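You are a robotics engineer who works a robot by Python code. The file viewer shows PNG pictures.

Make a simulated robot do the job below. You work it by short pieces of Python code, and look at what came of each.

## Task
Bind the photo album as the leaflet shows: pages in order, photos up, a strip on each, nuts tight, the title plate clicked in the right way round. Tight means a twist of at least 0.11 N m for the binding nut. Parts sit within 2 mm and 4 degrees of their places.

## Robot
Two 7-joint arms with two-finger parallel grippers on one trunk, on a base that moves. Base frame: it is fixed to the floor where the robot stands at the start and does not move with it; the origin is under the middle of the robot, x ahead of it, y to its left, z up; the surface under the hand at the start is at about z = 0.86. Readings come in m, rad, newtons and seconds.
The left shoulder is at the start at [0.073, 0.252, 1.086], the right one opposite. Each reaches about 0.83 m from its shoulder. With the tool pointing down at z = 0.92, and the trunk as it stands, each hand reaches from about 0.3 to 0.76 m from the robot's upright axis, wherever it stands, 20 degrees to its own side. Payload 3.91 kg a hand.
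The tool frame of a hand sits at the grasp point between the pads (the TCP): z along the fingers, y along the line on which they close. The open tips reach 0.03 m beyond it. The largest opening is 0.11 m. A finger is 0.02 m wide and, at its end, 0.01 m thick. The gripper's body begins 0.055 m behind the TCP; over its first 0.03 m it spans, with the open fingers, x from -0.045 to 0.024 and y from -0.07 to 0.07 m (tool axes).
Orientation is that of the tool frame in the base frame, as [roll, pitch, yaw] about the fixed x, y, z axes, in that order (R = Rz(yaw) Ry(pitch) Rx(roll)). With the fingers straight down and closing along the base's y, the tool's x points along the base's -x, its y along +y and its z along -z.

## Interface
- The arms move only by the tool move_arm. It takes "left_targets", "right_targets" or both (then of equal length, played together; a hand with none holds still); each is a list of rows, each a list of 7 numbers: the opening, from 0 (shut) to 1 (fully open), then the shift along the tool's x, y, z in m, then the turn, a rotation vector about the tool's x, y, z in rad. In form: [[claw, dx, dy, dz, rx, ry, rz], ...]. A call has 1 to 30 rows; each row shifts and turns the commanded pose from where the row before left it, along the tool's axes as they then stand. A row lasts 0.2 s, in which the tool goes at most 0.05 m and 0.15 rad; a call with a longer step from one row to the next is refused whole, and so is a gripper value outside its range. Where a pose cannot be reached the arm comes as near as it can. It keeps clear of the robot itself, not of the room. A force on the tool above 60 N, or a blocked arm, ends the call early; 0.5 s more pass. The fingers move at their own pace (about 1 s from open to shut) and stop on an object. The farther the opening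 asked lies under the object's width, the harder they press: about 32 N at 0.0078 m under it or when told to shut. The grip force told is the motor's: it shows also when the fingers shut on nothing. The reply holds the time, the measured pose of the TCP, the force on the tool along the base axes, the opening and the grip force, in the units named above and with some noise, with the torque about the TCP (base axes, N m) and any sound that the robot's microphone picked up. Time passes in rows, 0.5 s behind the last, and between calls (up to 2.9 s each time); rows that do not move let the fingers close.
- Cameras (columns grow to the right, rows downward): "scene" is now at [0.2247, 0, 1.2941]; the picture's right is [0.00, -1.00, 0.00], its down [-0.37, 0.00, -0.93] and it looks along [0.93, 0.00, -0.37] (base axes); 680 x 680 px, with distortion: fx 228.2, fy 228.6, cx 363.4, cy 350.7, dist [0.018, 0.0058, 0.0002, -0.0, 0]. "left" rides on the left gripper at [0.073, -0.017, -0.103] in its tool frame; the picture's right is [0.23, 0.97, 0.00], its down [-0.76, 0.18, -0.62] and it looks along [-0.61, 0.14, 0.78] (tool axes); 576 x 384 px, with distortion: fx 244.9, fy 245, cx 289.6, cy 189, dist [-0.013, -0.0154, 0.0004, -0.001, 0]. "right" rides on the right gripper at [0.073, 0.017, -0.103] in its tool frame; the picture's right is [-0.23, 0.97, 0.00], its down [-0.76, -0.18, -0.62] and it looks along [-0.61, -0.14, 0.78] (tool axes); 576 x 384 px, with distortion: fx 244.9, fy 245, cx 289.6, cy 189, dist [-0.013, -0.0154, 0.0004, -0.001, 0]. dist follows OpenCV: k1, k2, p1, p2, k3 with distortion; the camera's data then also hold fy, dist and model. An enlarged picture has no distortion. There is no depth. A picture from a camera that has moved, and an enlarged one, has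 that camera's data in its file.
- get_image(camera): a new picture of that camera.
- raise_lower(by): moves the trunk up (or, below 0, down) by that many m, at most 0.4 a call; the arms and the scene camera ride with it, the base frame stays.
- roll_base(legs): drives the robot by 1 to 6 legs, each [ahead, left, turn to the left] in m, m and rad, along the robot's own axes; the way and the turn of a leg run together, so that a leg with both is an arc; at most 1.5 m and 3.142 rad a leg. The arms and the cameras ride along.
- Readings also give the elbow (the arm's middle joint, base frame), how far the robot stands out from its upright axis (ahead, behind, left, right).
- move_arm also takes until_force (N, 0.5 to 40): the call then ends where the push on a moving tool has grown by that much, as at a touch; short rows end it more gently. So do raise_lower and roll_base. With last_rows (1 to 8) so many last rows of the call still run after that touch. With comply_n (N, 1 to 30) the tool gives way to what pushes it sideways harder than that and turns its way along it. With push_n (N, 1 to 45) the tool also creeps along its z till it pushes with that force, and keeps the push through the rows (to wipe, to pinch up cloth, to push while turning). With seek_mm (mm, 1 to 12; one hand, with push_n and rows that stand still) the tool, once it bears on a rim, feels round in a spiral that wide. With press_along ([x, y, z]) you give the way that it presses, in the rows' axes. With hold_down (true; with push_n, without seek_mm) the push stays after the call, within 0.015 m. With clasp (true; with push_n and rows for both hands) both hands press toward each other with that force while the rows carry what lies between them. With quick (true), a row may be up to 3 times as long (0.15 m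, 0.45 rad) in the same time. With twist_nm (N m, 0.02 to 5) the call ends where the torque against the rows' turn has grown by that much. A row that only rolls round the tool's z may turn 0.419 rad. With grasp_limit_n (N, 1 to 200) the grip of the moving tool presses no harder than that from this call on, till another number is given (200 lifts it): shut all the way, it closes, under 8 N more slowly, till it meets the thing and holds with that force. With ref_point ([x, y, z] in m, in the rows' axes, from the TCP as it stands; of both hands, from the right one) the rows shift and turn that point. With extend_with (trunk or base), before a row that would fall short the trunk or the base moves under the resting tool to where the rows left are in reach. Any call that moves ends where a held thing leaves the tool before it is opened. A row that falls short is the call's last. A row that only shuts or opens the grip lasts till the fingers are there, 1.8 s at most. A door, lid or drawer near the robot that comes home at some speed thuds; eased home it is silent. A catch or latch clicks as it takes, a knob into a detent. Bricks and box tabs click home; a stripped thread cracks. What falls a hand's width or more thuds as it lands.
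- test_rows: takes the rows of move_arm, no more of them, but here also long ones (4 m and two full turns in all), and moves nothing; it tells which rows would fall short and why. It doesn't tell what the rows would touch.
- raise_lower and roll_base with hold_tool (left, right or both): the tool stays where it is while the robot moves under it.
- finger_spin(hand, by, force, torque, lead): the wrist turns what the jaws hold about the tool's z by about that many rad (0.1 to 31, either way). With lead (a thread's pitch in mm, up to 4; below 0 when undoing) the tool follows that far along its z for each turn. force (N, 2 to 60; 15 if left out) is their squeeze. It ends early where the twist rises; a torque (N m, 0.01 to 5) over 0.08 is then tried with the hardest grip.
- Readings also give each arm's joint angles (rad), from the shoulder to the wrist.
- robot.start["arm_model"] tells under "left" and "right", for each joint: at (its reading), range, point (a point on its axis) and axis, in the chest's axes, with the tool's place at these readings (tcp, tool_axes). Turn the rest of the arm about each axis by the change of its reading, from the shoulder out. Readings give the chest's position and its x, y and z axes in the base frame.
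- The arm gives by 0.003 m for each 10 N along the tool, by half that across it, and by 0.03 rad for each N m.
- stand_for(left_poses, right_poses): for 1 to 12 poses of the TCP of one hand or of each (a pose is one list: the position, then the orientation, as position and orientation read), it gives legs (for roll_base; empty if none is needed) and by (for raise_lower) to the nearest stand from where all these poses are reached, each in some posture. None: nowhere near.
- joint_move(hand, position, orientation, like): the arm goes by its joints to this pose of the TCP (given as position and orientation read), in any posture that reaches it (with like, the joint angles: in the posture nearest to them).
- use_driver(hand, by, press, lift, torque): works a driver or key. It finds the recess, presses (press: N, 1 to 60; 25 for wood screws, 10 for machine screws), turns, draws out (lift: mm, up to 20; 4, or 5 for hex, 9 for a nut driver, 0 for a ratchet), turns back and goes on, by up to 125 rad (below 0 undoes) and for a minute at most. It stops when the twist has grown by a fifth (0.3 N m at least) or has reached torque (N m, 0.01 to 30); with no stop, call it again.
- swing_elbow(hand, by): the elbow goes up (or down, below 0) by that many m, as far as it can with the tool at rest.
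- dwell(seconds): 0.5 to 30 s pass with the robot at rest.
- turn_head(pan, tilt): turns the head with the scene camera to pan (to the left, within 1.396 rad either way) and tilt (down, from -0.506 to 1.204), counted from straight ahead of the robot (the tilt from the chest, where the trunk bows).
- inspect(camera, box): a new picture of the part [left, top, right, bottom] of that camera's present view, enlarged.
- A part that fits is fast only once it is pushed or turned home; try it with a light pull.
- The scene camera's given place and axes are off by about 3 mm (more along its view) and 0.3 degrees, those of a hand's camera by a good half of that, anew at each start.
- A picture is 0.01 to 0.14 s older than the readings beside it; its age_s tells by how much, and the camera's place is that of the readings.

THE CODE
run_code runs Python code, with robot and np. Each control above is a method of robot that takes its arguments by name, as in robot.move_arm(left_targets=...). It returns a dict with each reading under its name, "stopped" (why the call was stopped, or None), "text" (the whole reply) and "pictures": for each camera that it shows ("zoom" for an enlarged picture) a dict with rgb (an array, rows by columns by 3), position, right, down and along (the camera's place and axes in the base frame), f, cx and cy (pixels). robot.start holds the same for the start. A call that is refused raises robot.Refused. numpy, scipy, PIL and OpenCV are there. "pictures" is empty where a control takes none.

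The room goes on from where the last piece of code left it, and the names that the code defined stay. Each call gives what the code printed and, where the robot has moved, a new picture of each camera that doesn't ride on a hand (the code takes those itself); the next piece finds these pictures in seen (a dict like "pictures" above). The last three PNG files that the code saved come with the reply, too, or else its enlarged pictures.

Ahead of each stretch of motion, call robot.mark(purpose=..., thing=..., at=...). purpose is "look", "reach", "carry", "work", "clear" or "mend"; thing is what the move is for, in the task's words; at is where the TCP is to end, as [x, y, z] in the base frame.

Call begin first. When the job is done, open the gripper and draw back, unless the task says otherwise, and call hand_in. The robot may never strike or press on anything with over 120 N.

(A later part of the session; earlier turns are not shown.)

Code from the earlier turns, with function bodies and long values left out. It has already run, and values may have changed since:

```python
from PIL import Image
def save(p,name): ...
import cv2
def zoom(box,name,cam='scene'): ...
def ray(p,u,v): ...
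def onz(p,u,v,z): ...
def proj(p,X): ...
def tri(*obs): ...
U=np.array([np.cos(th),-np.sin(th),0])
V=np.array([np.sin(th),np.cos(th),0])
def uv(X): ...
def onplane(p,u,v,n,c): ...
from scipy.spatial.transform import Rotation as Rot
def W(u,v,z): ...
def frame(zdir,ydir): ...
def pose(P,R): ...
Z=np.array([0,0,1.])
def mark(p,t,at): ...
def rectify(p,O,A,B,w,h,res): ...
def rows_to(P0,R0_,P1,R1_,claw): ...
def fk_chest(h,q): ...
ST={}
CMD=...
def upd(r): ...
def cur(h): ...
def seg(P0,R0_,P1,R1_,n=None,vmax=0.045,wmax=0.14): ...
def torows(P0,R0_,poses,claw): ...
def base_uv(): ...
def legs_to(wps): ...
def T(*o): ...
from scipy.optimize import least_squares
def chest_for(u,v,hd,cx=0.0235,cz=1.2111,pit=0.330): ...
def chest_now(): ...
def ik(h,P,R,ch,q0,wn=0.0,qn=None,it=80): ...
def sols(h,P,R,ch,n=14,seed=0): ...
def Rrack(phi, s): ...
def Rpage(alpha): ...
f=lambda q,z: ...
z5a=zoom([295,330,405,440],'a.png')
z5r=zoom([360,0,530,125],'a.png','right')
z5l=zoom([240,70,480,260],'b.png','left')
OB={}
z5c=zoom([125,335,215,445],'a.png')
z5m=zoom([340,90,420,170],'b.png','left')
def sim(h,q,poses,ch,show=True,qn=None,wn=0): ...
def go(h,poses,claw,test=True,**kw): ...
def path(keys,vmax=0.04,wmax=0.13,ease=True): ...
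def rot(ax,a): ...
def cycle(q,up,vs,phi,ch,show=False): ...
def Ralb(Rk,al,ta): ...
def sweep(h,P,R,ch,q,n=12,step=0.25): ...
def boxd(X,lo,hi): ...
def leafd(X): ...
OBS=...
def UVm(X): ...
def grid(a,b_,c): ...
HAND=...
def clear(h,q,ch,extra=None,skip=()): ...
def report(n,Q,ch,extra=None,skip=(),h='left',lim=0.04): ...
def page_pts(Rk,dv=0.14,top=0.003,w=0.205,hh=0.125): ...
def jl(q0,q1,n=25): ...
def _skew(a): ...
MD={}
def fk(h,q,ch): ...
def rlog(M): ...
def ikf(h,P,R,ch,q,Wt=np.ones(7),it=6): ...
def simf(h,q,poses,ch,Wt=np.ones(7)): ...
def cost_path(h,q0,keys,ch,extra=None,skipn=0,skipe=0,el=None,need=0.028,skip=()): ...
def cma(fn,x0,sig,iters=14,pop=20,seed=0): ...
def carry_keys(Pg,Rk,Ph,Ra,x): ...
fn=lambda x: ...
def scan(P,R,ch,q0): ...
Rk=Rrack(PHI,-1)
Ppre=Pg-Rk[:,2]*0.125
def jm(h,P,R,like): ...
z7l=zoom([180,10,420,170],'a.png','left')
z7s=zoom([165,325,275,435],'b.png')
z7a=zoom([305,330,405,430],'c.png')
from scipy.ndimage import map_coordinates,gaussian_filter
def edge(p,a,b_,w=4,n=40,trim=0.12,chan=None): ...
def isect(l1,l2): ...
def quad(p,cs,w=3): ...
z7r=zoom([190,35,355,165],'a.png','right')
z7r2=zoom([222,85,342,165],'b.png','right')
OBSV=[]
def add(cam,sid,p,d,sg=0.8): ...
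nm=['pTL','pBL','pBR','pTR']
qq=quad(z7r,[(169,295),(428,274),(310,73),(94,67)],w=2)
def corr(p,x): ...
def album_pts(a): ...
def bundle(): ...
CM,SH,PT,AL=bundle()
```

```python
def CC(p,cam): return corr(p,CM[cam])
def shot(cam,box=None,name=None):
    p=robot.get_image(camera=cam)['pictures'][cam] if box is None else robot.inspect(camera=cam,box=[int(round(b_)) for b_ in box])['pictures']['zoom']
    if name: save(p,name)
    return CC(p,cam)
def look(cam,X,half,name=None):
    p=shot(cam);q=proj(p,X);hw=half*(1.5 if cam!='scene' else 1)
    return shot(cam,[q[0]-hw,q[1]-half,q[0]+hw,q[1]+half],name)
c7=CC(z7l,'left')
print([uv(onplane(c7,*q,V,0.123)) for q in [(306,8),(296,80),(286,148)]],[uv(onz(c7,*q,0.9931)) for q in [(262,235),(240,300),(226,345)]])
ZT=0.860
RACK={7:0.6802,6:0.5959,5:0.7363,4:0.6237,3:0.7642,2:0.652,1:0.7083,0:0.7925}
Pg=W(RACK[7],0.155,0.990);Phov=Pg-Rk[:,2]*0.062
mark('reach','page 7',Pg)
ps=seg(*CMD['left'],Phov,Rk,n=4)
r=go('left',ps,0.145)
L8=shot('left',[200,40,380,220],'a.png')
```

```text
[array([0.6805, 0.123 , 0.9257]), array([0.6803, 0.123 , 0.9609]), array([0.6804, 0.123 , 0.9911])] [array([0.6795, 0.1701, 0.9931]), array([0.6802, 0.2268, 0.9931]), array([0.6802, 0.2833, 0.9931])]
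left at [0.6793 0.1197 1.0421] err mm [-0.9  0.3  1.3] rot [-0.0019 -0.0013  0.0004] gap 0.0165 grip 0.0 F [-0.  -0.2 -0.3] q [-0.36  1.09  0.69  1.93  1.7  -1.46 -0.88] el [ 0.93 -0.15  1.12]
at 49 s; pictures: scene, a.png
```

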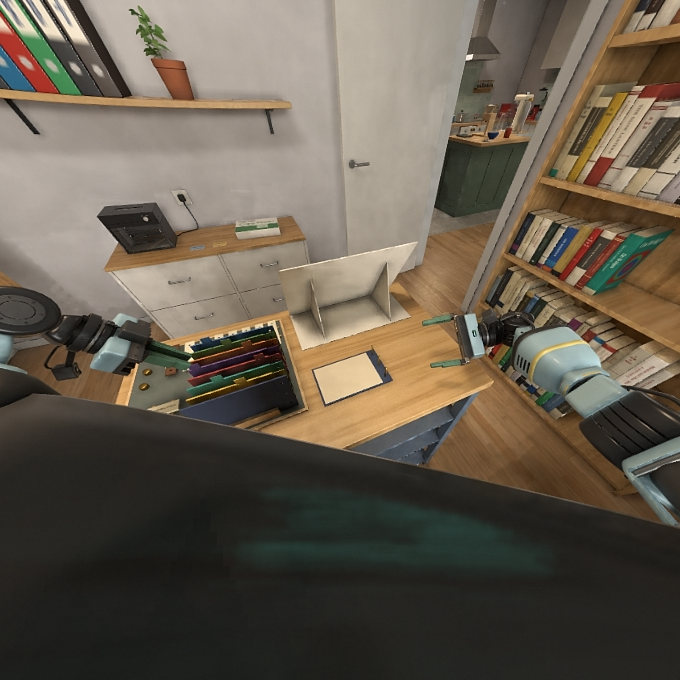

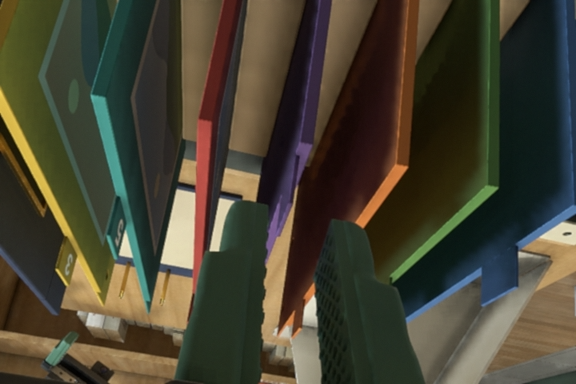

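```python
P,R=cur('left')
for q in [(268,205),(332,221),(232,203),(358,224)]: print(R.T@(onplane(L8,*q,R[:,2],R[:,2]@P+0.029)-P))
for k,q in dict(c5=(98,94),c1=(204,120),c7=(304,145),c2=(402,167),c4=(493,188)).items(): print(k,uv(onplane(L8,*q,V,0.123)))
ch=chest_now();q0=np.array(ST['left_joint angles'])
Q,E=simf('left',q0,seg(*CMD['left'],Pg,Rk),ch);qg=Q[-1];print(qg)
PP=page_pts(Rk,dv=0.174,top=0.003,w=0.206,hh=0.13)
OBS['rack']=lambda X:boxd(X,[0.585,0.118,0.86],[0.797,0.332,1.006])
AL_,TA_=np.radians(9),np.radians(2);Ra=Ralb(Rk,AL_,TA_)
HOLE=np.array([V*0.160+Z*(0.003-0.065+0.046*(1-i)) for i in range(3)])@Rk   # holes in tool axes, first guess
Ph=PT['t1']+Z*0.022-Ra@HOLE[1];print(uv(Ph))
fn=lambda x:cost_path('left',qg,carry_keys(Pg,Rk,Ph,Ra,x),ch,PP,skipn=4,el=lambda e,q:200*max(0,abs(e[0]-1.02)-0.03)**2)
def carry_keys(Pg,Rk,Ph,Ra,x):
    return [(Pg,Rk),(Pg+Z*0.135,Rk),(W(*x[0:3]),Rot.from_rotvec(W(*x[3:6])).as_matrix()@Rk),(W(*x[6:9]),Rot.from_rotvec(W(*x[9:12])).as_matrix()@Rk),(Ph,Ra)]
bst=cma(fn,[0.63,0.22,1.16,0,0.55,-0.1, 0.76,0.42,1.09,0.1,1.35,0],[.02,.03,.015,.1,.15,.1]*2,iters=40,pop=24);print(bst)
XC=bst[1];ps=path(carry_keys(Pg,Rk,Ph,Ra,XC))
for Wt in (np.ones(7),np.array([.5,.5,.7,.7,1,1,1]),np.array([1,1,1,1,.5,.5,.5])):
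    Q,E=simf('left',qg,ps,ch,Wt);print(round(E,4),Q[:,3].max().round(2),end='');report('',Q[4:],ch,PP,lim=0.035)
Q,E=simf('left',qg,ps,ch)
for q,(P,R) in zip(Q,ps):
    X=UVm(P+PP@R.T);print(uv(P).round(3),q.round(2),uv(fk('left',q,ch)[2][3]).round(2),X.min(0).round(2))
```

```text
[ 0.0087 -0.0087  0.029 ]
[0.008  0.0096 0.029 ]
[ 0.0071 -0.0183  0.029 ]
[0.0088 0.017  0.029 ]
c5 [0.7364 0.123  0.9956]
c1 [0.7089 0.123  0.996 ]
c7 [0.6814 0.123  0.9965]
c2 [0.6531 0.123  0.9962]
c4 [0.6253 0.123  0.9962]
[-0.2952  1.1115  0.4485  1.9249  1.6286 -1.2752 -0.8701]
[0.8188 0.4307 0.9558]
(np.float64(3.7595368018740984), array([ 0.5837,  0.0492,  1.1797,  0.2112,  0.548 , -0.2092,  0.7681,  0.4677,  1.1214,  0.1731,  1.3294, -0.0208]))
0.0002 2.44 22 q [ 0.11  0.51 -0.84  2.16 -1.01 -1.01 -0.39] el [0.98 0.02 0.95] dq 0.27 min|j6| 0.94 {'upper-rack': 0.032, 'upper-chair': 0.033, 'fore-rack': 0.024, 'fore2-table': 0.033, 'fore2-rack': 0.02, 'hand-rack': 0.017, 'held-rack': 0.014, 'held-leaf': 0.03, 'held-rhand': 0.029}
0.0003 2.44 22 q [ 0.29  0.62 -1.05  2.16 -0.97 -1.18 -0.26] el [0.93 0.02 0.98] dq 0.31 min|j6| 0.84 {'upper-rack': 0.024, 'upper-chair': 0.034, 'fore-rack': 0.018, 'fore2-rack': 0.019, 'hand-rack': 0.017, 'held-rack': 0.014, 'held-leaf': 0.03, 'held-rhand': 0.029}
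0.0001 2.44 22 q [-0.02  0.39 -0.68  2.16 -1.02 -0.87 -0.5 ] el [1.03 0.02 0.94] dq 0.27 min|j6| 0.87 {'upper-table': 0.026, 'upper-chair': 0.034, 'fore-table': 0.031, 'fore-rack': 0.032, 'fore2-rack': 0.02, 'hand-rack': 0.017, 'held-rack': 0.014, 'held-leaf': 0.03, 'held-rhand': 0.029}
[0.68  0.155 1.014] [-0.3   1.13  0.51  1.95  1.66 -1.32 -0.83] [ 0.92 -0.14  1.13] [0.68 0.12 0.89]
[0.68  0.155 1.054] [-0.29  1.17  0.59  1.97  1.71 -1.38 -0.78] [ 0.91 -0.14  1.14] [0.68 0.12 0.93]
[0.68  0.155 1.094] [-0.27  1.21  0.66  1.99  1.76 -1.45 -0.72] [ 0.9  -0.14  1.16] [0.68 0.12 0.97]
[0.68  0.154 1.129] [-0.24  1.24  0.72  1.99  1.8  -1.5  -0.7 ] [ 0.9  -0.14  1.17] [0.68 0.12 1.  ]
[0.664 0.138 1.146] [-0.22  1.2   0.79  1.95  1.79 -1.52 -0.84] [ 0.9  -0.14  1.16] [0.65 0.11 1.02]
[0.639 0.11  1.16 ] [-0.19  1.18  0.83  1.85  1.79 -1.54 -1.02] [ 0.9  -0.14  1.15] [0.61 0.08 1.03]
[0.613 0.082 1.17 ] [-0.15  1.18  0.85  1.73  1.8  -1.55 -1.21] [ 0.9  -0.14  1.15] [0.57 0.05 1.05]
[0.59  0.057 1.178] [-0.11  1.18  0.86  1.61  1.82 -1.54 -1.41] [ 0.9  -0.14  1.15] [0.53 0.02 1.06]
[0.584 0.051 1.18 ] [-0.09  1.14  0.88  1.6   1.81 -1.51 -1.52] [ 0.9  -0.13  1.14] [0.51 0.02 1.07]
[0.595 0.084 1.178] [-0.11  1.05  0.88  1.78  1.72 -1.39 -1.46] [ 0.91 -0.13  1.11] [0.51 0.05 1.08]
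[0.608 0.122 1.176] [-0.11  1.01  0.84  1.94  1.63 -1.28 -1.38] [ 0.92 -0.13  1.1 ] [0.52 0.09 1.08]
[0.621 0.159 1.173] [-0.12  0.99  0.77  2.06  1.53 -1.17 -1.28] [ 0.92 -0.12  1.09] [0.52 0.13 1.08]
[0.634 0.197 1.17 ] [-0.11  1.    0.68  2.17  1.4  -1.07 -1.16] [ 0.92 -0.12  1.09] [0.53 0.17 1.09]
[0.648 0.234 1.167] [-0.07  1.02  0.55  2.26  1.23 -0.99 -1.01] [ 0.91 -0.12  1.09] [0.54 0.2  1.09]
[0.662 0.272 1.164] [ 0.01  1.05  0.37  2.34  1.03 -0.94 -0.83] [ 0.9  -0.11  1.1 ] [0.55 0.24 1.09]
[0.677 0.309 1.16 ] [ 0.16  1.05  0.14  2.39  0.8  -0.95 -0.66] [ 0.88 -0.09  1.09] [0.57 0.28 1.09]
[0.692 0.345 1.156] [ 0.32  0.97 -0.09  2.43  0.58 -1.03 -0.57] [ 0.86 -0.06  1.08] [0.58 0.31 1.09]
[0.708 0.382 1.15 ] [ 0.44  0.84 -0.26  2.44  0.38 -1.12 -0.55] [ 0.86 -0.02  1.05] [0.59 0.35 1.09]
[0.726 0.417 1.144] [ 0.49  0.7  -0.41  2.44  0.17 -1.18 -0.56] [0.86 0.03 1.02] [0.61 0.38 1.09]
[0.746 0.45  1.135] [ 0.51  0.57 -0.54  2.41 -0.06 -1.2  -0.57] [0.87 0.06 1.  ] [0.62 0.42 1.09]
[0.771 0.468 1.118] [ 0.45  0.48 -0.65  2.39 -0.33 -1.17 -0.58] [0.9  0.08 0.98] [0.64 0.44 1.09]
[0.788 0.464 1.083] [ 0.37  0.48 -0.73  2.37 -0.51 -1.16 -0.59] [0.92 0.07 0.96] [0.66 0.43 1.06]
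[0.799 0.458 1.045] [ 0.29  0.48 -0.78  2.32 -0.66 -1.11 -0.55] [0.94 0.05 0.96] [0.67 0.43 1.02]
[0.807 0.449 1.007] [ 0.21  0.49 -0.81  2.26 -0.81 -1.06 -0.5 ] [0.96 0.04 0.96] [0.68 0.42 0.98]
[0.816 0.437 0.97 ] [ 0.13  0.5  -0.83  2.19 -0.95 -1.02 -0.42] [0.98 0.02 0.95] [0.69 0.41 0.94]
[0.819 0.431 0.956] [ 0.11  0.51 -0.84  2.16 -1.01 -1.01 -0.39] [0.98 0.02 0.95] [0.69 0.4  0.92]
at 49 s; pictures: none, as the robot has not moved
```

```python
L8raw=corr(L8,-CM['left'])
add('left','l8',L8raw,dict(c5=(98,94),c1=(204,120),c7=(304,145),c2=(402,167),c4=(493,188)),1.0)
add('left','l8',L8raw,dict(t0=(120,296),t1=(162,303)),2.0)
CM,SH,PT,AL=bundle()
for k in ['cc','c3','c5','c1','c7','c2','c4','c6']:print(k,uv(PT[k]))
qa=np.array([-0.38,1.1,0.91,1.91,1.77,-1.64,-0.88]);qa,_=ikf('left',Ppre,Rk,ch,qa)
chR=(np.array([1.2498,0.0095,1.2117]),np.array([[-0.6013,0.7306,-0.3236],[-0.7721,-0.6355,0.0],[-0.2057,0.2499,0.9462]]).T)
qr=np.array([2.077,0.517,-1.157,1.819,-1.276,2.009,-1.742]);Pr0,Rr0,_,_=fk('right',qr,chR)
for Wt in (np.ones(7),np.array([.5,.5,.7,.7,1,1,1]),np.array([1,1,1,1,.5,.5,.5])):
    print(simf('left',qa,seg(Ppre,Rk,Phov,Rk,n=4),ch,Wt)[0][-1].round(3),simf('right',qr,seg(Pr0,Rr0,*OB[0]),chR,Wt)[0][-1].round(2))
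print(ST['left_joint angles'],'[1.33 0.54 -1.06 1.14 -0.78 1.27 -1.98]')
```

```text
rms 0.5936189584352449 []
scene [-0.8964  1.939   4.948  -5.4085  2.8727  0.6753]
left [-0.4722 -1.3092  1.3807  1.5689  0.1217  1.3937]
right [ 0.0171  0.4222 -1.5549  1.4896  1.7682  1.4421]
l5 [ 0.  -0.1  0.1  0.3 -0.1  0.4]
l7 [-0.5  0.7  0.3 -0.7 -0.4 -0. ]
l8 [ 0.4 -0.9 -0.3  0.6  0.5 -0.2]
r5 [-0.1  0.2 -0.1 -0.3 -0.   0.4]
r7 [ 0.1 -0.1 -0.   0.5  0.3 -0.2]
s5 [-0.   0.1  0.  -0.2  0.2  0.3]
s7 [-0.   0.   0.  -0.1 -0.  -0.3]
album [0.7573 0.5884 0.8644 0.0009 0.0459 0.0428 0.0158 0.192  0.0626]
cc [0.7928 0.1189 1.0035]
c3 [0.7645 0.1236 0.9941]
c5 [0.7366 0.1233 0.9936]
c1 [0.7088 0.1234 0.9937]
c7 [0.681  0.1236 0.994 ]
c2 [0.6526 0.1235 0.9937]
c4 [0.6244 0.1234 0.9937]
c6 [0.5966 0.1235 0.9937]
[-0.369  1.094  0.696  1.933  1.699 -1.446 -0.884] [ 1.27  0.51 -0.94  1.15 -0.88  1.31 -1.94]
[-0.384  1.102  0.701  1.933  1.706 -1.435 -0.885] [ 1.37  0.56 -1.15  1.15 -0.71  1.24 -2.02]
[-0.334  1.074  0.685  1.933  1.681 -1.473 -0.881] [ 1.17  0.43 -0.69  1.15 -1.09  1.42 -1.87]
[-0.356, 1.093, 0.691, 1.93, 1.695, -1.457, -0.883] [1.33 0.54 -1.06 1.14 -0.78 1.27 -1.98]
at 49 s; pictures: none, as the robot has not moved
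```

```python
RACK={7:0.6808,6:0.5964,5:0.7366,4:0.6244,3:0.7645,2:0.6526,1:0.7087,0:0.7928}
Pg=W(RACK[7],0.155,0.9905)
ps=seg(*CMD['left'],Pg,Rk,n=3)
r=go('left',ps+[ps[-1]]*2,[0.145]*3+[0.145,0.0])
L9=shot('left',[170,0,410,200],'a.png')
```

```text
left at [0.6806 0.1543 0.9913] err mm [-0.2 -0.7  0.8] rot [-0.0039 -0.0021  0.0018] gap 0.0035 grip 32.0 F [-0.7 -0.1 -0.3] q [-0.29  1.1   0.46  1.93  1.62 -1.3  -0.87] el [ 0.92 -0.14  1.12]
at 50 s; pictures: scene, a.png
```

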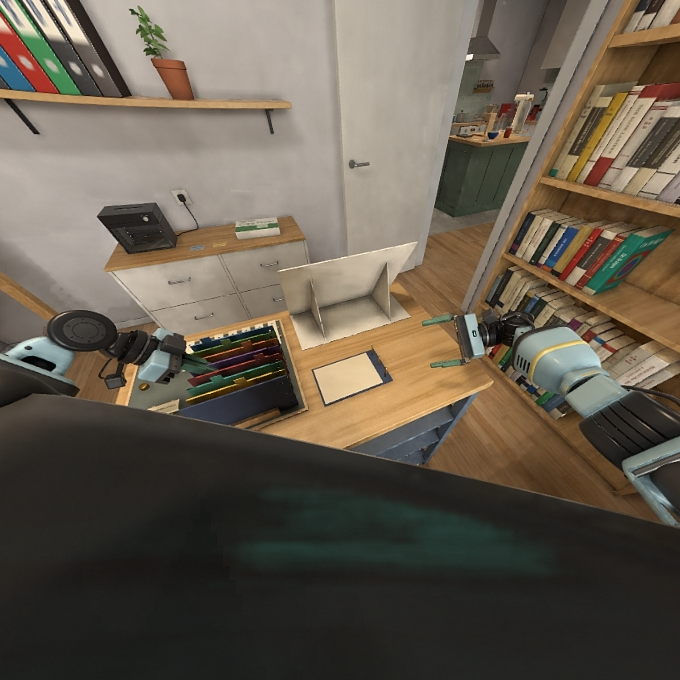

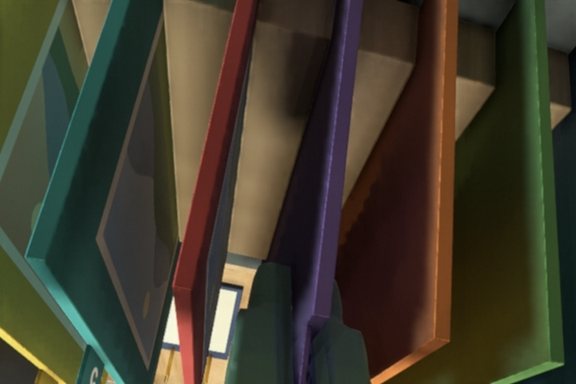

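```python
def cost_path(h,q0,keys,ch,extra=None,skipn=0,skipe=0,el=None,need=0.025,skip=(),wl=0.3):
    ps=path(keys,ease=False);Q,E=simf(h,q0,ps,ch);rg=MD[h]['rg'];c=300*E*(E>0.002)
    Ps=[keys[0]]+ps
    c+=wl*sum(np.hypot(np.linalg.norm(a[0]-b_[0])/0.04,np.linalg.norm(rlog(a[1].T@b_[1]))/0.13) for a,b_ in zip(Ps[:-1],Ps[1:]))
    c+=200*np.sum(np.maximum(0,0.08-np.minimum(Q-rg[:,0],rg[:,1]-Q))**2)
    c+=3*np.sum(np.maximum(0,np.abs(np.diff(np.vstack([q0,Q]),axis=0))-0.24))
    for q in Q[skipn:len(Q)-skipe]:
        for k,v_ in clear(h,q,ch,extra,skip).items():
            nd=need if k[1]!='table' else 0.02
            if v_<nd: c+=6000*(nd-v_)**2+10*(nd-v_)
    if el is not None: c+=el(uv(fk(h,Q[-1],ch)[2][3]),Q[-1])
    return c
def plan_carry(Pg,Ph,Ra,x0,iters=30,PPx=None):
    ch=chest_now();qg=np.array(ST['left_joint angles']);PPx=PP if PPx is None else PPx
    fn=lambda x:cost_path('left',qg,carry_keys(Pg,Rk,Ph,Ra,x),ch,PPx,skipn=4,el=lambda e,q:200*max(0,abs(e[0]-1.02)-0.06)**2)
    bst=cma(fn,x0,[.02,.03,.015,.1,.15,.1]*2,iters=iters,pop=24);print(round(bst[0],2),bst[1].round(3))
    ps=path(carry_keys(Pg,Rk,Ph,Ra,bst[1]))
    for Wt in (np.ones(7),np.array([.7,.7,.8,.8,1,1,1])):
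        Q,E=simf('left',qg,ps,ch,Wt);print(round(E,4),Q[:,3].max().round(2),end='');report('',Q[4:],ch,PPx,lim=0.027)
    return bst[1],ps
Ph=PT['t1']+Z*0.022-Ra@HOLE[1]
XC,ps=plan_carry(Pg,Ph,Ra,[0.64,0.2,1.17,0,0.55,-0.1, 0.76,0.44,1.11,0.1,1.35,0],iters=45)
Q,E=simf('left',np.array(ST['left_joint angles']),ps,chest_now())
for q,(P,R) in list(zip(Q,ps))[3:]:
    X=UVm(P+PP@R.T);print(uv(P).round(3),q.round(2),uv(fk('left',q,ch)[2][3]).round(2),X.min(0).round(2))
```

```text
8.09 [ 0.616  0.16   1.188  0.354  0.567 -0.081  0.777  0.454  1.101  0.214  1.061 -0.059]
0.0004 2.45 19 q [ 0.22  0.58 -0.97  2.16 -0.99 -1.12 -0.31] el [0.95 0.02 0.97] dq 0.29 min|j6| 0.84 {'fore-rack': 0.027, 'fore2-rack': 0.022, 'hand-rack': 0.018, 'held-rack': 0.014}
0.0002 2.45 19 q [ 0.28  0.61 -1.04  2.16 -0.97 -1.18 -0.27] el [0.93 0.02 0.97] dq 0.36 min|j6| 0.78 {'fore-rack': 0.024, 'fore2-rack': 0.02, 'hand-rack': 0.018, 'held-rack': 0.014}
[0.68  0.155 1.13 ] [-0.23  1.23  0.72  1.99  1.8  -1.5  -0.69] [ 0.9  -0.14  1.16] [0.68 0.12 1.  ]
[0.672 0.155 1.148] [-0.2   1.19  0.76  2.    1.78 -1.47 -0.76] [ 0.9  -0.14  1.15] [0.65 0.12 1.02]
[0.655 0.156 1.164] [-0.17  1.18  0.77  1.98  1.77 -1.41 -0.85] [ 0.9  -0.14  1.15] [0.62 0.12 1.04]
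[0.636 0.157 1.177] [-0.13  1.16  0.75  1.95  1.77 -1.34 -0.95] [ 0.9  -0.13  1.14] [0.59 0.13 1.05]
[0.622 0.158 1.186] [-0.09  1.13  0.74  1.92  1.76 -1.27 -1.06] [ 0.9  -0.13  1.13] [0.56 0.13 1.07]
[0.616 0.16  1.188] [-0.07  1.07  0.74  1.93  1.75 -1.21 -1.16] [ 0.91 -0.12  1.11] [0.54 0.13 1.08]
[0.629 0.193 1.184] [-0.09  1.05  0.69  2.07  1.61 -1.09 -1.09] [ 0.91 -0.12  1.11] [0.55 0.16 1.08]
[0.646 0.229 1.178] [-0.08  1.07  0.59  2.18  1.47 -0.99 -0.96] [ 0.91 -0.12  1.11] [0.56 0.2  1.08]
[0.662 0.265 1.171] [-0.05  1.12  0.45  2.27  1.28 -0.9  -0.79] [ 0.9  -0.12  1.12] [0.57 0.23 1.08]
[0.679 0.3   1.164] [ 0.06  1.17  0.24  2.34  1.06 -0.84 -0.58] [ 0.88 -0.12  1.13] [0.58 0.27 1.07]
[0.696 0.336 1.156] [ 0.28  1.16 -0.05  2.4   0.82 -0.88 -0.4 ] [ 0.86 -0.09  1.13] [0.6  0.3  1.07]
[0.714 0.37  1.147] [ 0.45  1.03 -0.26  2.43  0.62 -1.01 -0.35] [ 0.84 -0.06  1.1 ] [0.61 0.34 1.06]
[0.734 0.404 1.136] [ 0.53  0.88 -0.41  2.45  0.43 -1.13 -0.34] [ 0.84 -0.01  1.06] [0.63 0.37 1.06]
[0.754 0.435 1.123] [ 0.56  0.74 -0.54  2.45  0.23 -1.21 -0.35] [0.85 0.03 1.03] [0.65 0.4  1.05]
[0.777 0.454 1.1  ] [ 0.52  0.64 -0.66  2.44 -0.02 -1.23 -0.37] [0.86 0.05 1.01] [0.66 0.42 1.04]
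[0.789 0.453 1.077] [ 0.47  0.62 -0.75  2.43 -0.23 -1.24 -0.41] [0.88 0.05 1.  ] [0.67 0.42 1.03]
[0.8   0.451 1.046] [ 0.4   0.6  -0.84  2.38 -0.45 -1.21 -0.42] [0.9  0.04 0.98] [0.68 0.42 1.01]
[0.809 0.446 1.009] [ 0.32  0.59 -0.91  2.3  -0.69 -1.17 -0.4 ] [0.92 0.03 0.97] [0.68 0.41 0.97]
[0.817 0.436 0.971] [ 0.24  0.58 -0.96  2.21 -0.91 -1.13 -0.34] [0.94 0.02 0.97] [0.69 0.4  0.94]
[0.819 0.431 0.956] [ 0.22  0.58 -0.97  2.16 -0.99 -1.12 -0.31] [0.95 0.02 0.97] [0.69 0.4  0.92]
at 50 s; pictures: none, as the robot has not moved
```

```python
mark('carry','page 7',Ph)
r=go('left',ps[:15],0.0)
print('model',Q[14].round(2))
```

```text
left at [0.7152 0.3701 1.1476] err mm [0.7 0.  0.4] rot [-0.0019 -0.0017  0.0011] gap 0.0033 grip 31.8 F [ 1.1 -0.6 -1.6] q [ 0.42  0.96 -0.2   2.44  0.64 -1.06 -0.42] el [ 0.85 -0.04  1.08]
model [ 0.45  1.03 -0.26  2.43  0.62 -1.01 -0.35]
at 54 s; pictures: scene
```

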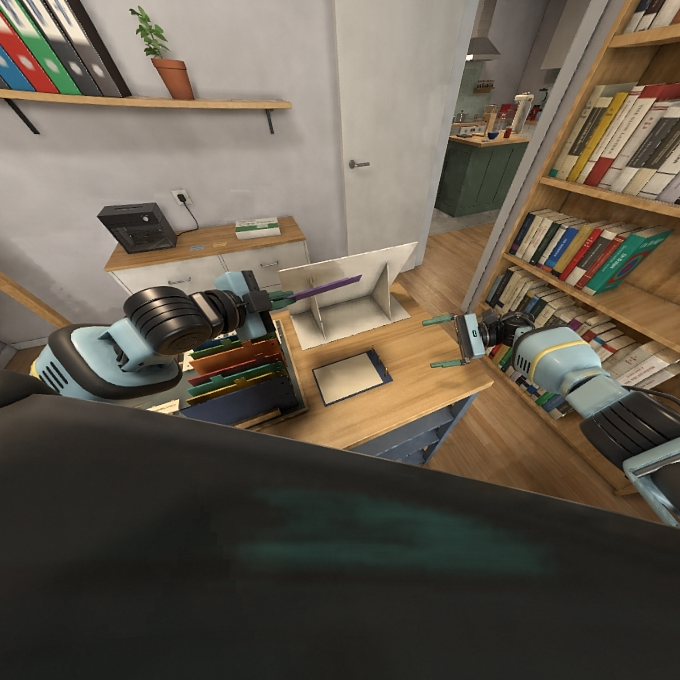

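```python
Q2,E=simf('left',np.array(ST['left_joint angles']),ps[15:],chest_now());report('rest',Q2,chest_now(),PP,lim=0.03)
r=go('left',ps[15:],0.0)
def views(X=None,hs=26,hr=42):
    X=PT['t1']+Z*0.004 if X is None else X
    return look('scene',X,hs,'a.png'),look('right',X,hr,'b.png')
vs_,vr_=views()
P,R=cur('left')
print([proj(vs_,P+R@h_).round() for h_ in HOLE],[proj(vr_,P+R@h_).round() for h_ in HOLE])
```

```text
rest 8 q [ 0.17  0.55 -0.92  2.16 -1.   -1.08 -0.34] el [0.96 0.02 0.96] dq 0.25 min|j6| 1.08 {'fore-rack': 0.03, 'fore2-rack': 0.022, 'hand-rack': 0.018}
left at [0.8188 0.4316 0.957 ] err mm [-0.5  0.9  0.7] rot [ 0.0034 -0.0015 -0.0042] gap 0.0033 grip 31.9 F [ 0.5  0.5 -0.3] q [ 0.16  0.55 -0.9   2.17 -1.   -1.06 -0.35] el [0.97 0.01 0.96]
[array([449., 434.]), array([353., 289.]), array([264., 157.])] [array([120., 128.]), array([309., 129.]), array([472., 130.])]
at 56 s; pictures: scene, a.png, b.png
```

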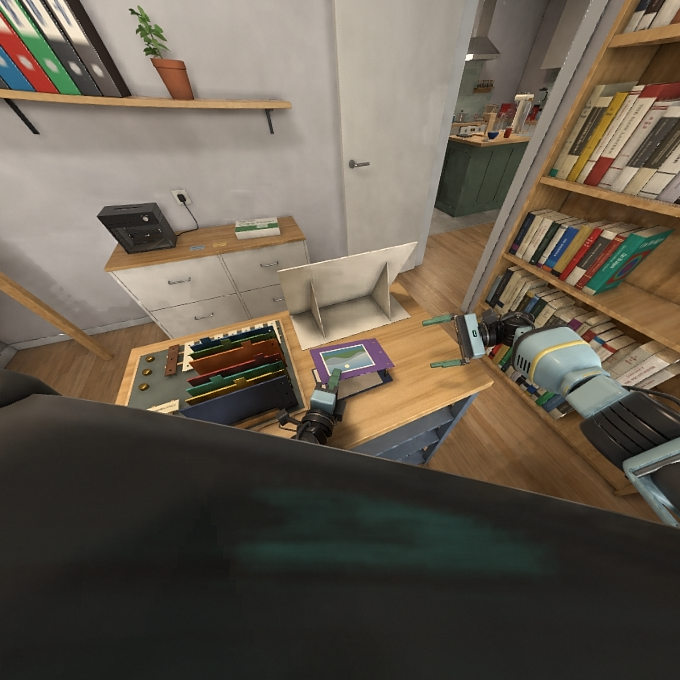

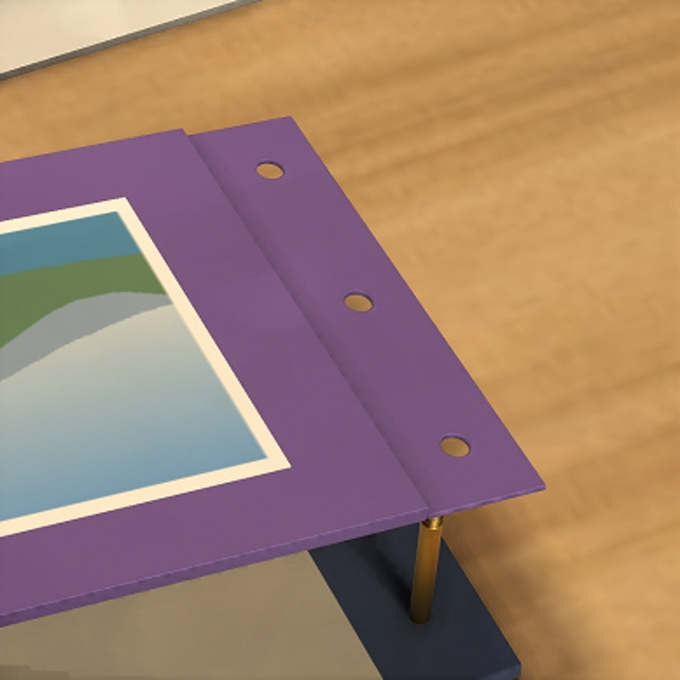

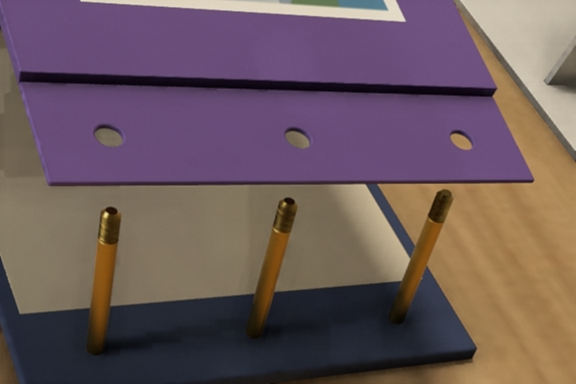

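```python
def hole_fit(p,c,a,b_):
    """centre of the see-through ellipse near c; a,b_ rough semi-axes"""
    im=gaussian_filter(np.asarray(p['rgb']).astype(float),(0.6,0.6,0));c=np.array(c,float)
    for it in range(3):
        pts=[]
        for an in np.linspace(0,2*np.pi,48,endpoint=False):
            d=np.array([a*np.cos(an),b_*np.sin(an)]);s=np.linspace(0.3,1.7,57);X=c+s[:,None]*d
            pr=np.stack([map_coordinates(im[...,k],[X[:,1],X[:,0]],order=1) for k in range(3)],1)
            g_=np.linalg.norm(np.gradient(pr,axis=0),axis=1);i=np.argmax(g_);ww=np.maximum(g_-0.6*g_[i],0)*(np.abs(s-s[i])<0.16)
            pts.append(c+d*(ww@s)/ww.sum())
        pts=np.array(pts,np.float32);el=cv2.fitEllipse(pts);c=np.array(el[0])
    return c,el
hs=[hole_fit(vs_,c,15,10.5) for c in [(455,447),(359,302),(270,170)]];hr=[hole_fit(vr_,c,14,10) for c in [(108,136),(297,138),(461,140)]]
print([(h_[0].round(1),np.round(h_[1][1],1)) for h_ in hs+hr])
print('tips proj',[proj(vr_,PT[f't{i}']).round(1) for i in range(3)],[proj(vr_,PT[f'b{i}']).round(1) for i in range(3)],'scene b0',proj(vs_,PT['b0']))
HW=[tri((vs_,*a[0]),(vr_,*b_[0])) for a,b_ in zip(hs,hr)]
for i,(X,e) in enumerate(HW):print(uv(X),(uv(X-PT[f't{i}'])*1000).round(2),round(e[0]*1000,2),'tool',R.T@(X-P),HOLE[i])
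print('hole dia',[max(h_[1][1])*((HW[i][0]-vs_['position'])@vs_['along'])/vs_['f'] for i,h_ in enumerate(hs)])
```

```text
[(array([454.1, 446.8]), array([17.5, 28.7])), (array([357.8, 302.8]), array([15.7, 26.7])), (array([269.4, 170.8]), array([14. , 25.5])), (array([108., 137.]), array([16.5, 29.1])), (array([296.9, 139.3]), array([14.4, 25.7])), (array([460.6, 141.2]), array([12.2, 23.5]))]
tips proj [array([109.5, 217.1]), array([286.1, 206.9]), array([442.4, 198. ])] [array([ 94.5, 347.8]), array([252.8, 331.6]), array([394.8, 317.1])] scene b0 [420.0314 615.821 ]
[0.806  0.5898 0.93  ] [ 2.78  1.38 22.83] 0.14 tool [-0.1236 -0.002   0.1032] [-0.1219  0.      0.1049]
[0.76   0.5899 0.9279] [ 2.68  1.51 20.79] 0.13 tool [-0.0974 -0.0023  0.141 ] [-0.0955  0.      0.1426]
[0.714  0.59   0.9259] [ 2.55  1.62 18.75] 0.13 tool [-0.0711 -0.0027  0.1788] [-0.0691  0.      0.1802]
hole dia [np.float64(0.0061252629785455565), np.float64(0.005961624548777063), np.float64(0.00594250849327218)]
at 56 s; pictures: none, as the robot has not moved
```

```python
def hp(p):
    g_=np.log(np.asarray(p['rgb']).astype(np.float32).mean(2)+20);return (gaussian_filter(g_,1.0)-gaussian_filter(g_,4.0)).astype(np.float32)
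def shift(ref,now,box,m=14):
    A=hp(ref);B_=hp(now);x0,y0,x1,y1=box;Tm=A[y0:y1,x0:x1];Sr=B_[y0-m:y1+m,x0-m:x1+m]
    c=cv2.matchTemplate(Sr,Tm,cv2.TM_CCOEFF_NORMED);j,i=np.unravel_index(np.argmax(c),c.shape)
    if not(0<i<2*m and 0<j<2*m): return np.array([np.nan,np.nan]),0
    Xg,Yg=np.meshgrid([-1,0,1],[-1,0,1]);Am=np.c_[Xg.ravel()**2,Yg.ravel()**2,(Xg*Yg).ravel(),Xg.ravel(),Yg.ravel(),np.ones(9)]
    k=np.linalg.lstsq(Am,c[j-1:j+2,i-1:i+2].ravel(),rcond=None)[0];d=np.linalg.solve([[2*k[0],k[2]],[k[2],2*k[1]]],-k[3:5])
    return np.array([i-m,j-m])+d,float(c[j,i])
REF={'scene':dict(p=corr(z7a,CM['scene']+SH['s7']),box=[305,330,405,430],patch=[(60,20,230,110),(330,16,450,50),(560,300,640,380)]),
     'right':dict(p=corr(z7r,CM['right']+SH['r7']),box=[190,35,355,165],patch=[(150,325,215,368),(430,300,490,345),(425,55,540,165)])}
for cam in REF:
    now=shot(cam,REF[cam]['box']);print(cam,[(shift(REF[cam]['p'],now,b_)[0].round(2),round(shift(REF[cam]['p'],now,b_)[1],2)) for b_ in REF[cam]['patch']],'pose says',(proj(now,PT['b1'])-proj(REF[cam]['p'],PT['b1'])).round(2))
    save(now,'a.png' if cam=='scene' else 'b.png')
```

```text
scene [(array([-0.2 ,  0.23]), 0.95), (array([-0.45,  0.16]), 0.97), (array([0.78, 1.62]), 0.76)] pose says [0.08 0.67]
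right [(array([ 2.11, -0.09]), 0.95), (array([1.63, 0.03]), 0.98), (array([ 1.31, -0.2 ]), 0.52)] pose says [ 0.76 -0.57]
at 56 s; pictures: a.png, b.png
```

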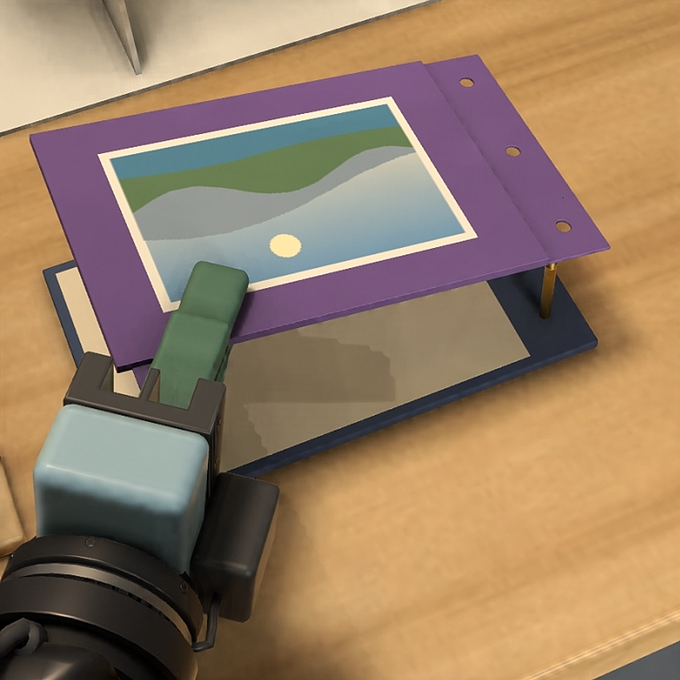

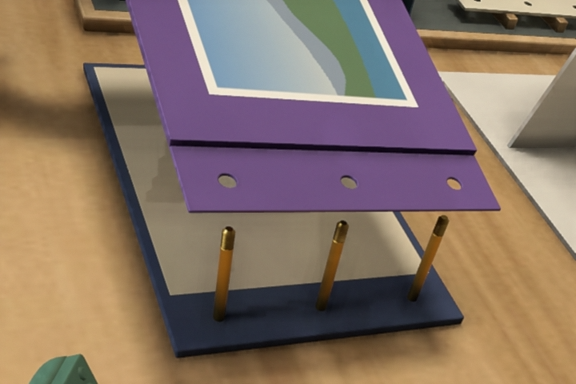

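```python
def post_line(p,i,z0=0.874,z1=0.904):
    """image line of a post's axis from its two outline edges"""
    im=np.asarray(p['rgb']).astype(float);b0=PT[f'b{i}'];pts=[];ws=[]
    for z in np.linspace(z0,z1,16):
        X=np.array([b0[0],b0[1],z]);c=proj(p,X);d=proj(p,X+Z*0.002)-c;d/=np.linalg.norm(d);nn=np.array([-d[1],d[0]])
        rp=0.0025*p['f']/((X-p['position'])@p['along']);e=[]
        for sg in(-1,1):
            s=np.linspace(rp*0.55,rp*1.5,25)*sg;Xs=c+s[:,None]*nn
            pr=np.stack([map_coordinates(im[...,k],[Xs[:,1],Xs[:,0]],order=1) for k in range(3)],1)
            g_=np.abs(np.gradient(pr[:,2]))+0.3*np.linalg.norm(np.gradient(pr,axis=0),axis=1);ww=np.maximum(g_-0.5*g_.max(),0);e.append(ww@s/ww.sum())
        pts.append((z,(e[0]+e[1])/2/rp*2.5,(e[1]-e[0])/rp*2.5))
    return np.array(pts)
for cam in REF:
    for i in range(3):
        a=post_line(REF[cam]['p'],i);print(cam,i,'off mm',np.median(a[:8,1]).round(2),np.median(a[8:,1]).round(2),'dia',np.median(a[:,2]).round(2))
def reg(cam,name=None):
    now=shot(cam,REF[cam]['box'],name);rf=REF[cam]['p'];S=[shift(rf,now,b_) for b_ in REF[cam]['patch'][:2]]
    good=[s for s,c in S if c>0.8]
    if not good: print('registration weak',cam,S);return now
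    d=np.mean(good,0);q=dict(rf);q['rgb']=now['rgb'];q['cx']=rf['cx']+d[0];q['cy']=rf['cy']+d[1];q['shift']=d;return q
def fit_holes(guess,names=('a.png','b.png'),rh=0.003):
    ps_=[reg('scene',names[0]),reg('right',names[1])];out=[];E=[]
    for X in guess:
        ob=[]
        for p in ps_:
            c=proj(p,X);a=abs(proj(p,X+p['right']*rh)[0]-c[0]);o,d=ray(p,*c)
            c=find_hole(p,c,a,a*abs(d[2])*0.82);ob.append((p,*c))
        Y,e=tri(*ob);out.append(Y);E.append(round(e[0]*1000,2))
    return np.array(out),E,ps_
def find_hole(p,c,a,b_,sr=1.3):
    im=gaussian_filter(np.asarray(p['rgb']).astype(float),(0.7,0.7,0));an=np.linspace(0,2*np.pi,20,endpoint=False);ring=np.c_[a*np.cos(an),b_*np.sin(an)];best=(-1e9,c)
    for dx in np.arange(-sr*a,sr*a+.1,1.0):
        for dy in np.arange(-sr*a,sr*a+.1,1.0):
            cc=c+[dx,dy];g_=lambda X:im[np.clip(np.round(X[:,1]).astype(int),0,im.shape[0]-1),np.clip(np.round(X[:,0]).astype(int),0,im.shape[1]-1)]
            o_=g_(cc+ring*1.45);i_=g_(cc+ring*0.6);mo=np.median(o_,0)
            sc=np.mean(np.minimum(np.linalg.norm(i_-mo,axis=1),60))-1.5*np.mean(np.minimum(np.linalg.norm(o_-mo,axis=1),60))
            if sc>best[0]:best=(sc,cc)
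    return hole_fit(p,best[1],a,b_)[0]
H,E,ps_=fit_holes([h_[0] for h_ in HW],(None,None));print(E)
for i in range(3):print((uv(H[i]-PT[f't{i}'])*1000).round(2))
```

```text
scene 0 off mm -0.15 -0.14 dia 4.48
scene 1 off mm -0.26 -0.08 dia 4.4
scene 2 off mm -0.35 -0.4 dia 4.52
right 0 off mm -0.11 -0.08 dia 4.87
right 1 off mm -0.12 -0.06 dia 4.73
right 2 off mm -0.19 -0.01 dia 4.58
[0.14, 0.04, 0.13]
[ 3.27  1.32 23.22]
[ 3.44  1.36 21.48]
[ 3.06  1.56 19.12]
at 56 s; pictures: 103_zoom.png, 104_zoom.png
```

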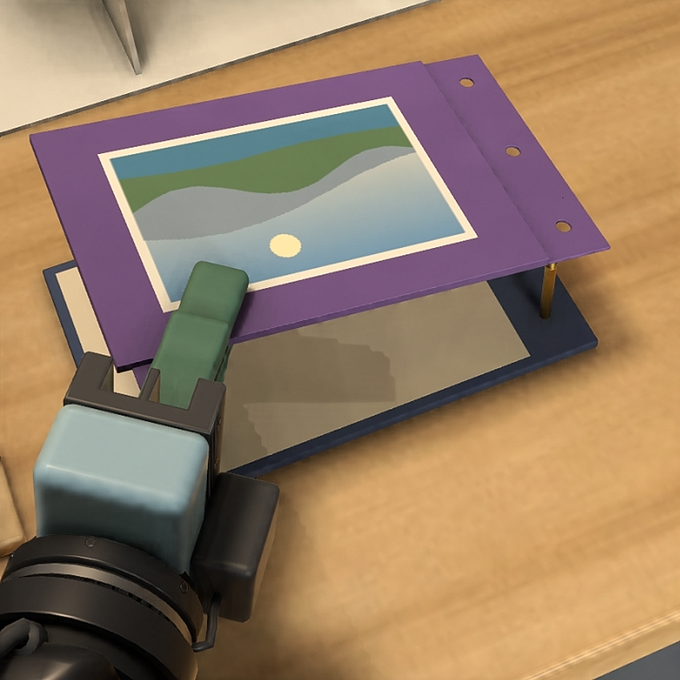

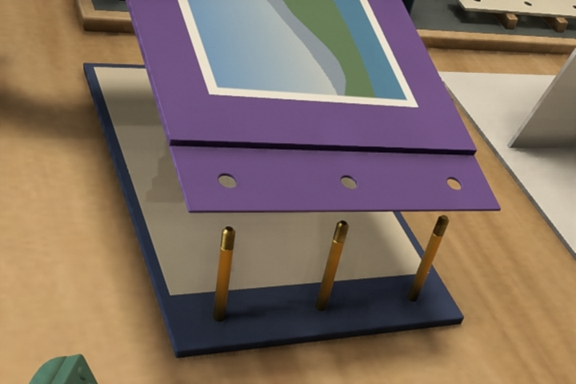

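```python
TIP=np.array([PT[f't{i}']-V*0.0002 for i in range(3)])
def offs(H):
    D=np.array([uv(H[i]-TIP[i]) for i in range(3)]);yaw=(D[0,1]-D[2,1])/0.092
    print('offsets mm',(D*1000).round(2).tolist(),'yaw',round(yaw,4));return D.mean(0),yaw
def corrected(H,dz_target,h='left'):
    d,yaw=offs(H);P,R=CMD[h];c=H.mean(0);Ry=rot(Z,-yaw)
    return c+Ry@(P-c)-W(d[0],d[1],d[2]-dz_target),Ry@R
def strip_img(ps_,name='a.png',X=None):
    ims=[]
    for p,(w_,h_) in zip(ps_,((240,280),(380,280))):
        c=proj(p,TIP[1] if X is None else X);x0=int(np.clip(c[0]-w_/2,0,p['rgb'].shape[1]-w_));y0=int(np.clip(c[1]-h_/2,0,p['rgb'].shape[0]-h_))
        ims.append(np.asarray(p['rgb'])[y0:y0+h_,x0:x0+w_])
    Image.fromarray(np.hstack(ims).astype(np.uint8)).resize((930,420),Image.BICUBIC).save(name)
P1,R1=corrected(H,0.007);dP=P1-CMD['left'][0]
r=go('left',seg(*CMD['left'],P1,R1,n=2),0.0)
H,E,ps_=fit_holes(TIP+Z*np.array([[.009],[.007],[.005]]),(None,None));print(E);offs(H);strip_img(ps_)
P,R=CMD['left'];print('hand low',(P+HAND@R.T)[:,2].min()-ZT,'hole z',H[1][2])
```

```text
offsets mm [[3.27, 1.52, 23.22], [3.44, 1.56, 21.48], [3.06, 1.76, 19.12]] yaw -0.0026
left at [0.8162 0.4286 0.9432] err mm [-0.2 -0.6  1.2] rot [-0.0041  0.0001  0.0036] gap 0.0033 grip 32.1 F [-0.2  0.  -0.2] q [ 0.15  0.55 -0.9   2.13 -1.03 -1.05 -0.31] el [0.97 0.01 0.96]
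[0.13, 0.04, 0.1]
offsets mm [[-1.57, -0.85, 7.97], [-1.3, -1.22, 6.66], [-1.87, -1.48, 4.02]] yaw 0.0068
hand low 0.03296436364891708 hole z 0.9138070295371113
at 56 s; pictures: scene, a.png
```

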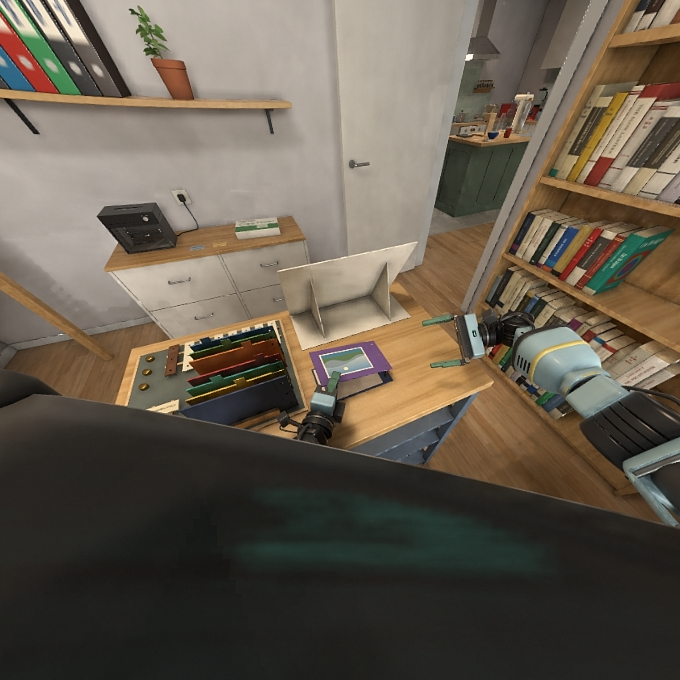

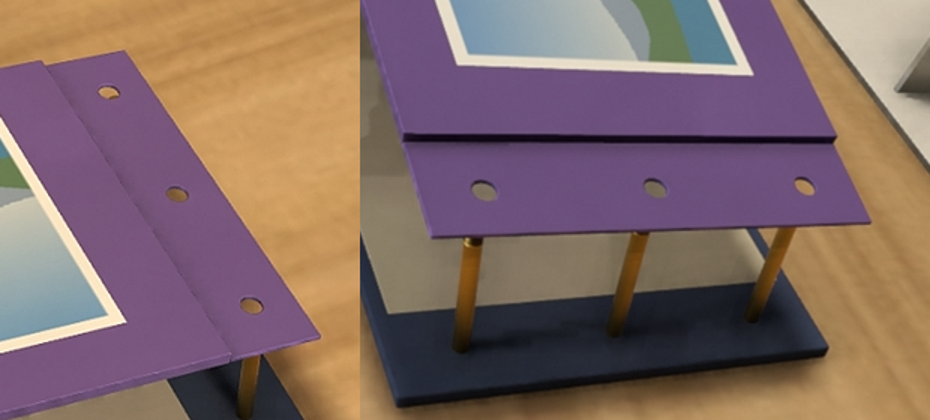

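```python
print(ST['left_joint angles'],ST['t'])
r=upd(robot.dwell(seconds=0.5));P,R=cur('left');print(r['t'],r['left_joint angles'],(uv(P-CMD['left'][0])*1000).round(1),uv(rlog(R@CMD['left'][1].T)).round(4),r['left_wrist_force'])
H,E,ps_=fit_holes(H,(None,None));print(E,ps_[0]['shift'],ps_[1]['shift']);offs(H);strip_img(ps_)
```

```text
[0.148, 0.546, -0.897, 2.128, -1.026, -1.049, -0.314] 56.4
56.9 [0.148, 0.546, -0.897, 2.129, -1.025, -1.049, -0.314] [-0.1 -0.5  1.3] [-0.0041  0.0001  0.0036] [-0.1, 1.0, -0.7]
[0.06, 0.09, 0.09] [-0.5177  0.1901] [1.7584 0.194 ]
offsets mm [[-1.61, -0.76, 8.06], [-1.45, -1.15, 6.48], [-1.84, -1.48, 4.09]] yaw 0.0078
at 57 s; pictures: scene, a.png
```

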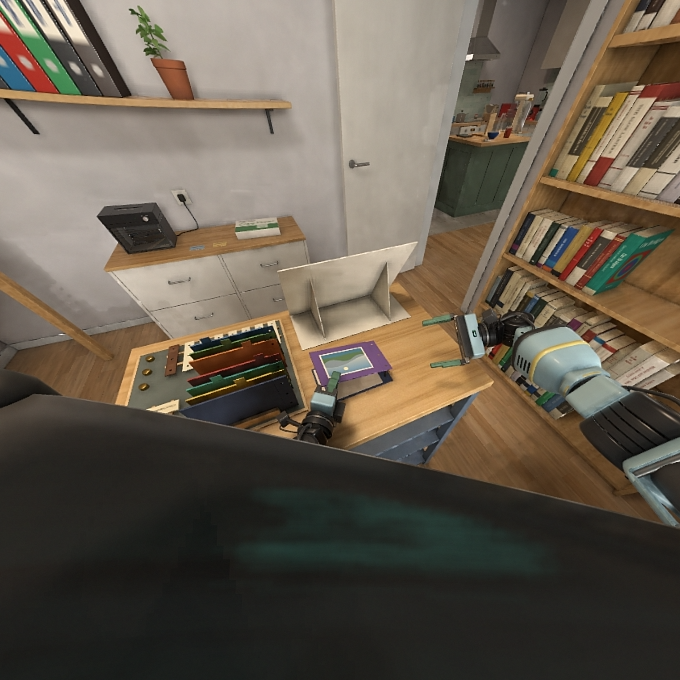

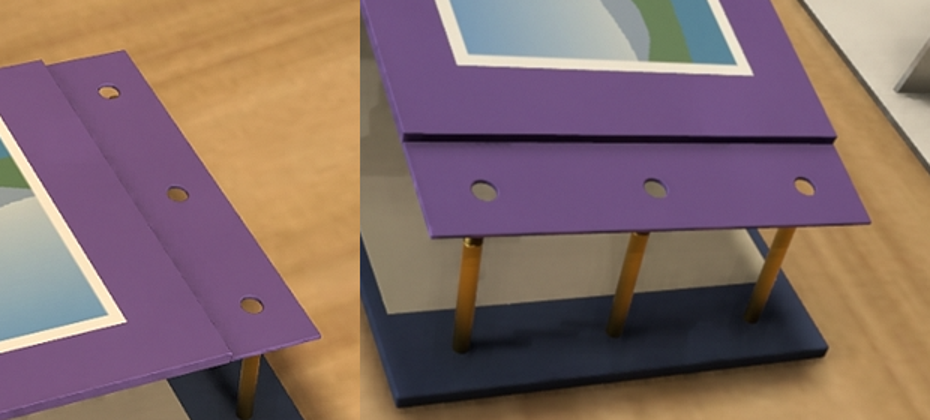

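```python
ch=chest_now();q=np.array(ST['left_joint angles'])
def Jw(q,h='left'):
    p,Rc,pts,ax=fk(h,q,chest_now());return np.vstack([np.cross(ax,p-pts).T,ax.T])
J=Jw(q);Ji=np.linalg.pinv(J)
def e6(dp,dr): return np.r_[W(*dp)/1000,W(*dr)]
print('null',np.linalg.svd(J)[2][-1])
print('err1',Ji@e6((-0.5,0.9,0.7),(0.0034,-0.0015,-0.0042)),'last motion',Q2[-1]-Q2[-2])
print('err2',Ji@e6((-0.1,-0.5,1.3),(-0.0041,0.0001,0.0036)),'last motion',Ji@np.r_[dP,0,0,0.0026])
print('descent 10mm',Ji@np.r_[0,0,-0.01,0,0,0])
p,Rc,_,_=fk('left',q,ch);print('fk-reading',uv(p-P)*1000,uv(rlog(Rc@R.T)))
```

```text
null [ 0.4722  0.3224 -0.5747 -0.      0.0984 -0.4726  0.3313]
err1 [0.0026 0.0011 0.0007 0.0004 0.0041 0.0046 0.0018] last motion [-0.0251  0.0006 -0.0148 -0.0425 -0.0854  0.0104  0.0342]
err2 [ 0.0005 -0.0005  0.0007  0.0052  0.0052 -0.0067 -0.01  ] last motion [-0.0076  0.0006 -0.0006 -0.0436 -0.031   0.0213  0.0488]
descent 10mm [-0.006  -0.0032 -0.0038 -0.0302 -0.0247  0.0137  0.032 ]
fk-reading [ 0.5926 -0.4261  0.0424] [ 0.0003 -0.0013 -0.0016]
at 57 s; pictures: none, as the robot has not moved
```

```python
P1,R1=corrected(H,0.0052)
P2=P1-Z*0.025
ps=[(P1,R1)]+seg(P1,R1,P2,R1,n=6)
r=go('left',ps,0.0,until_force=4.0);print(r['left_torque'])
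ps_=[reg('scene'),reg('right')];strip_img(ps_)
```

```text
offsets mm [[-1.61, -0.76, 8.06], [-1.45, -1.15, 6.48], [-1.84, -1.48, 4.09]] yaw 0.0078
left at [0.8154 0.4301 0.9175] err mm [-1.4  0.1  1.5] rot [-0.0058 -0.0023  0.0027] gap 0.0033 grip 31.9 F [ 0.8 -0.2 -0.4] q [ 0.14  0.55 -0.92  2.04 -1.08 -1.02 -0.22] el [0.97 0.01 0.96]
[-0.08, -0.04, -0.06]
at 59 s; pictures: scene, a.png
```

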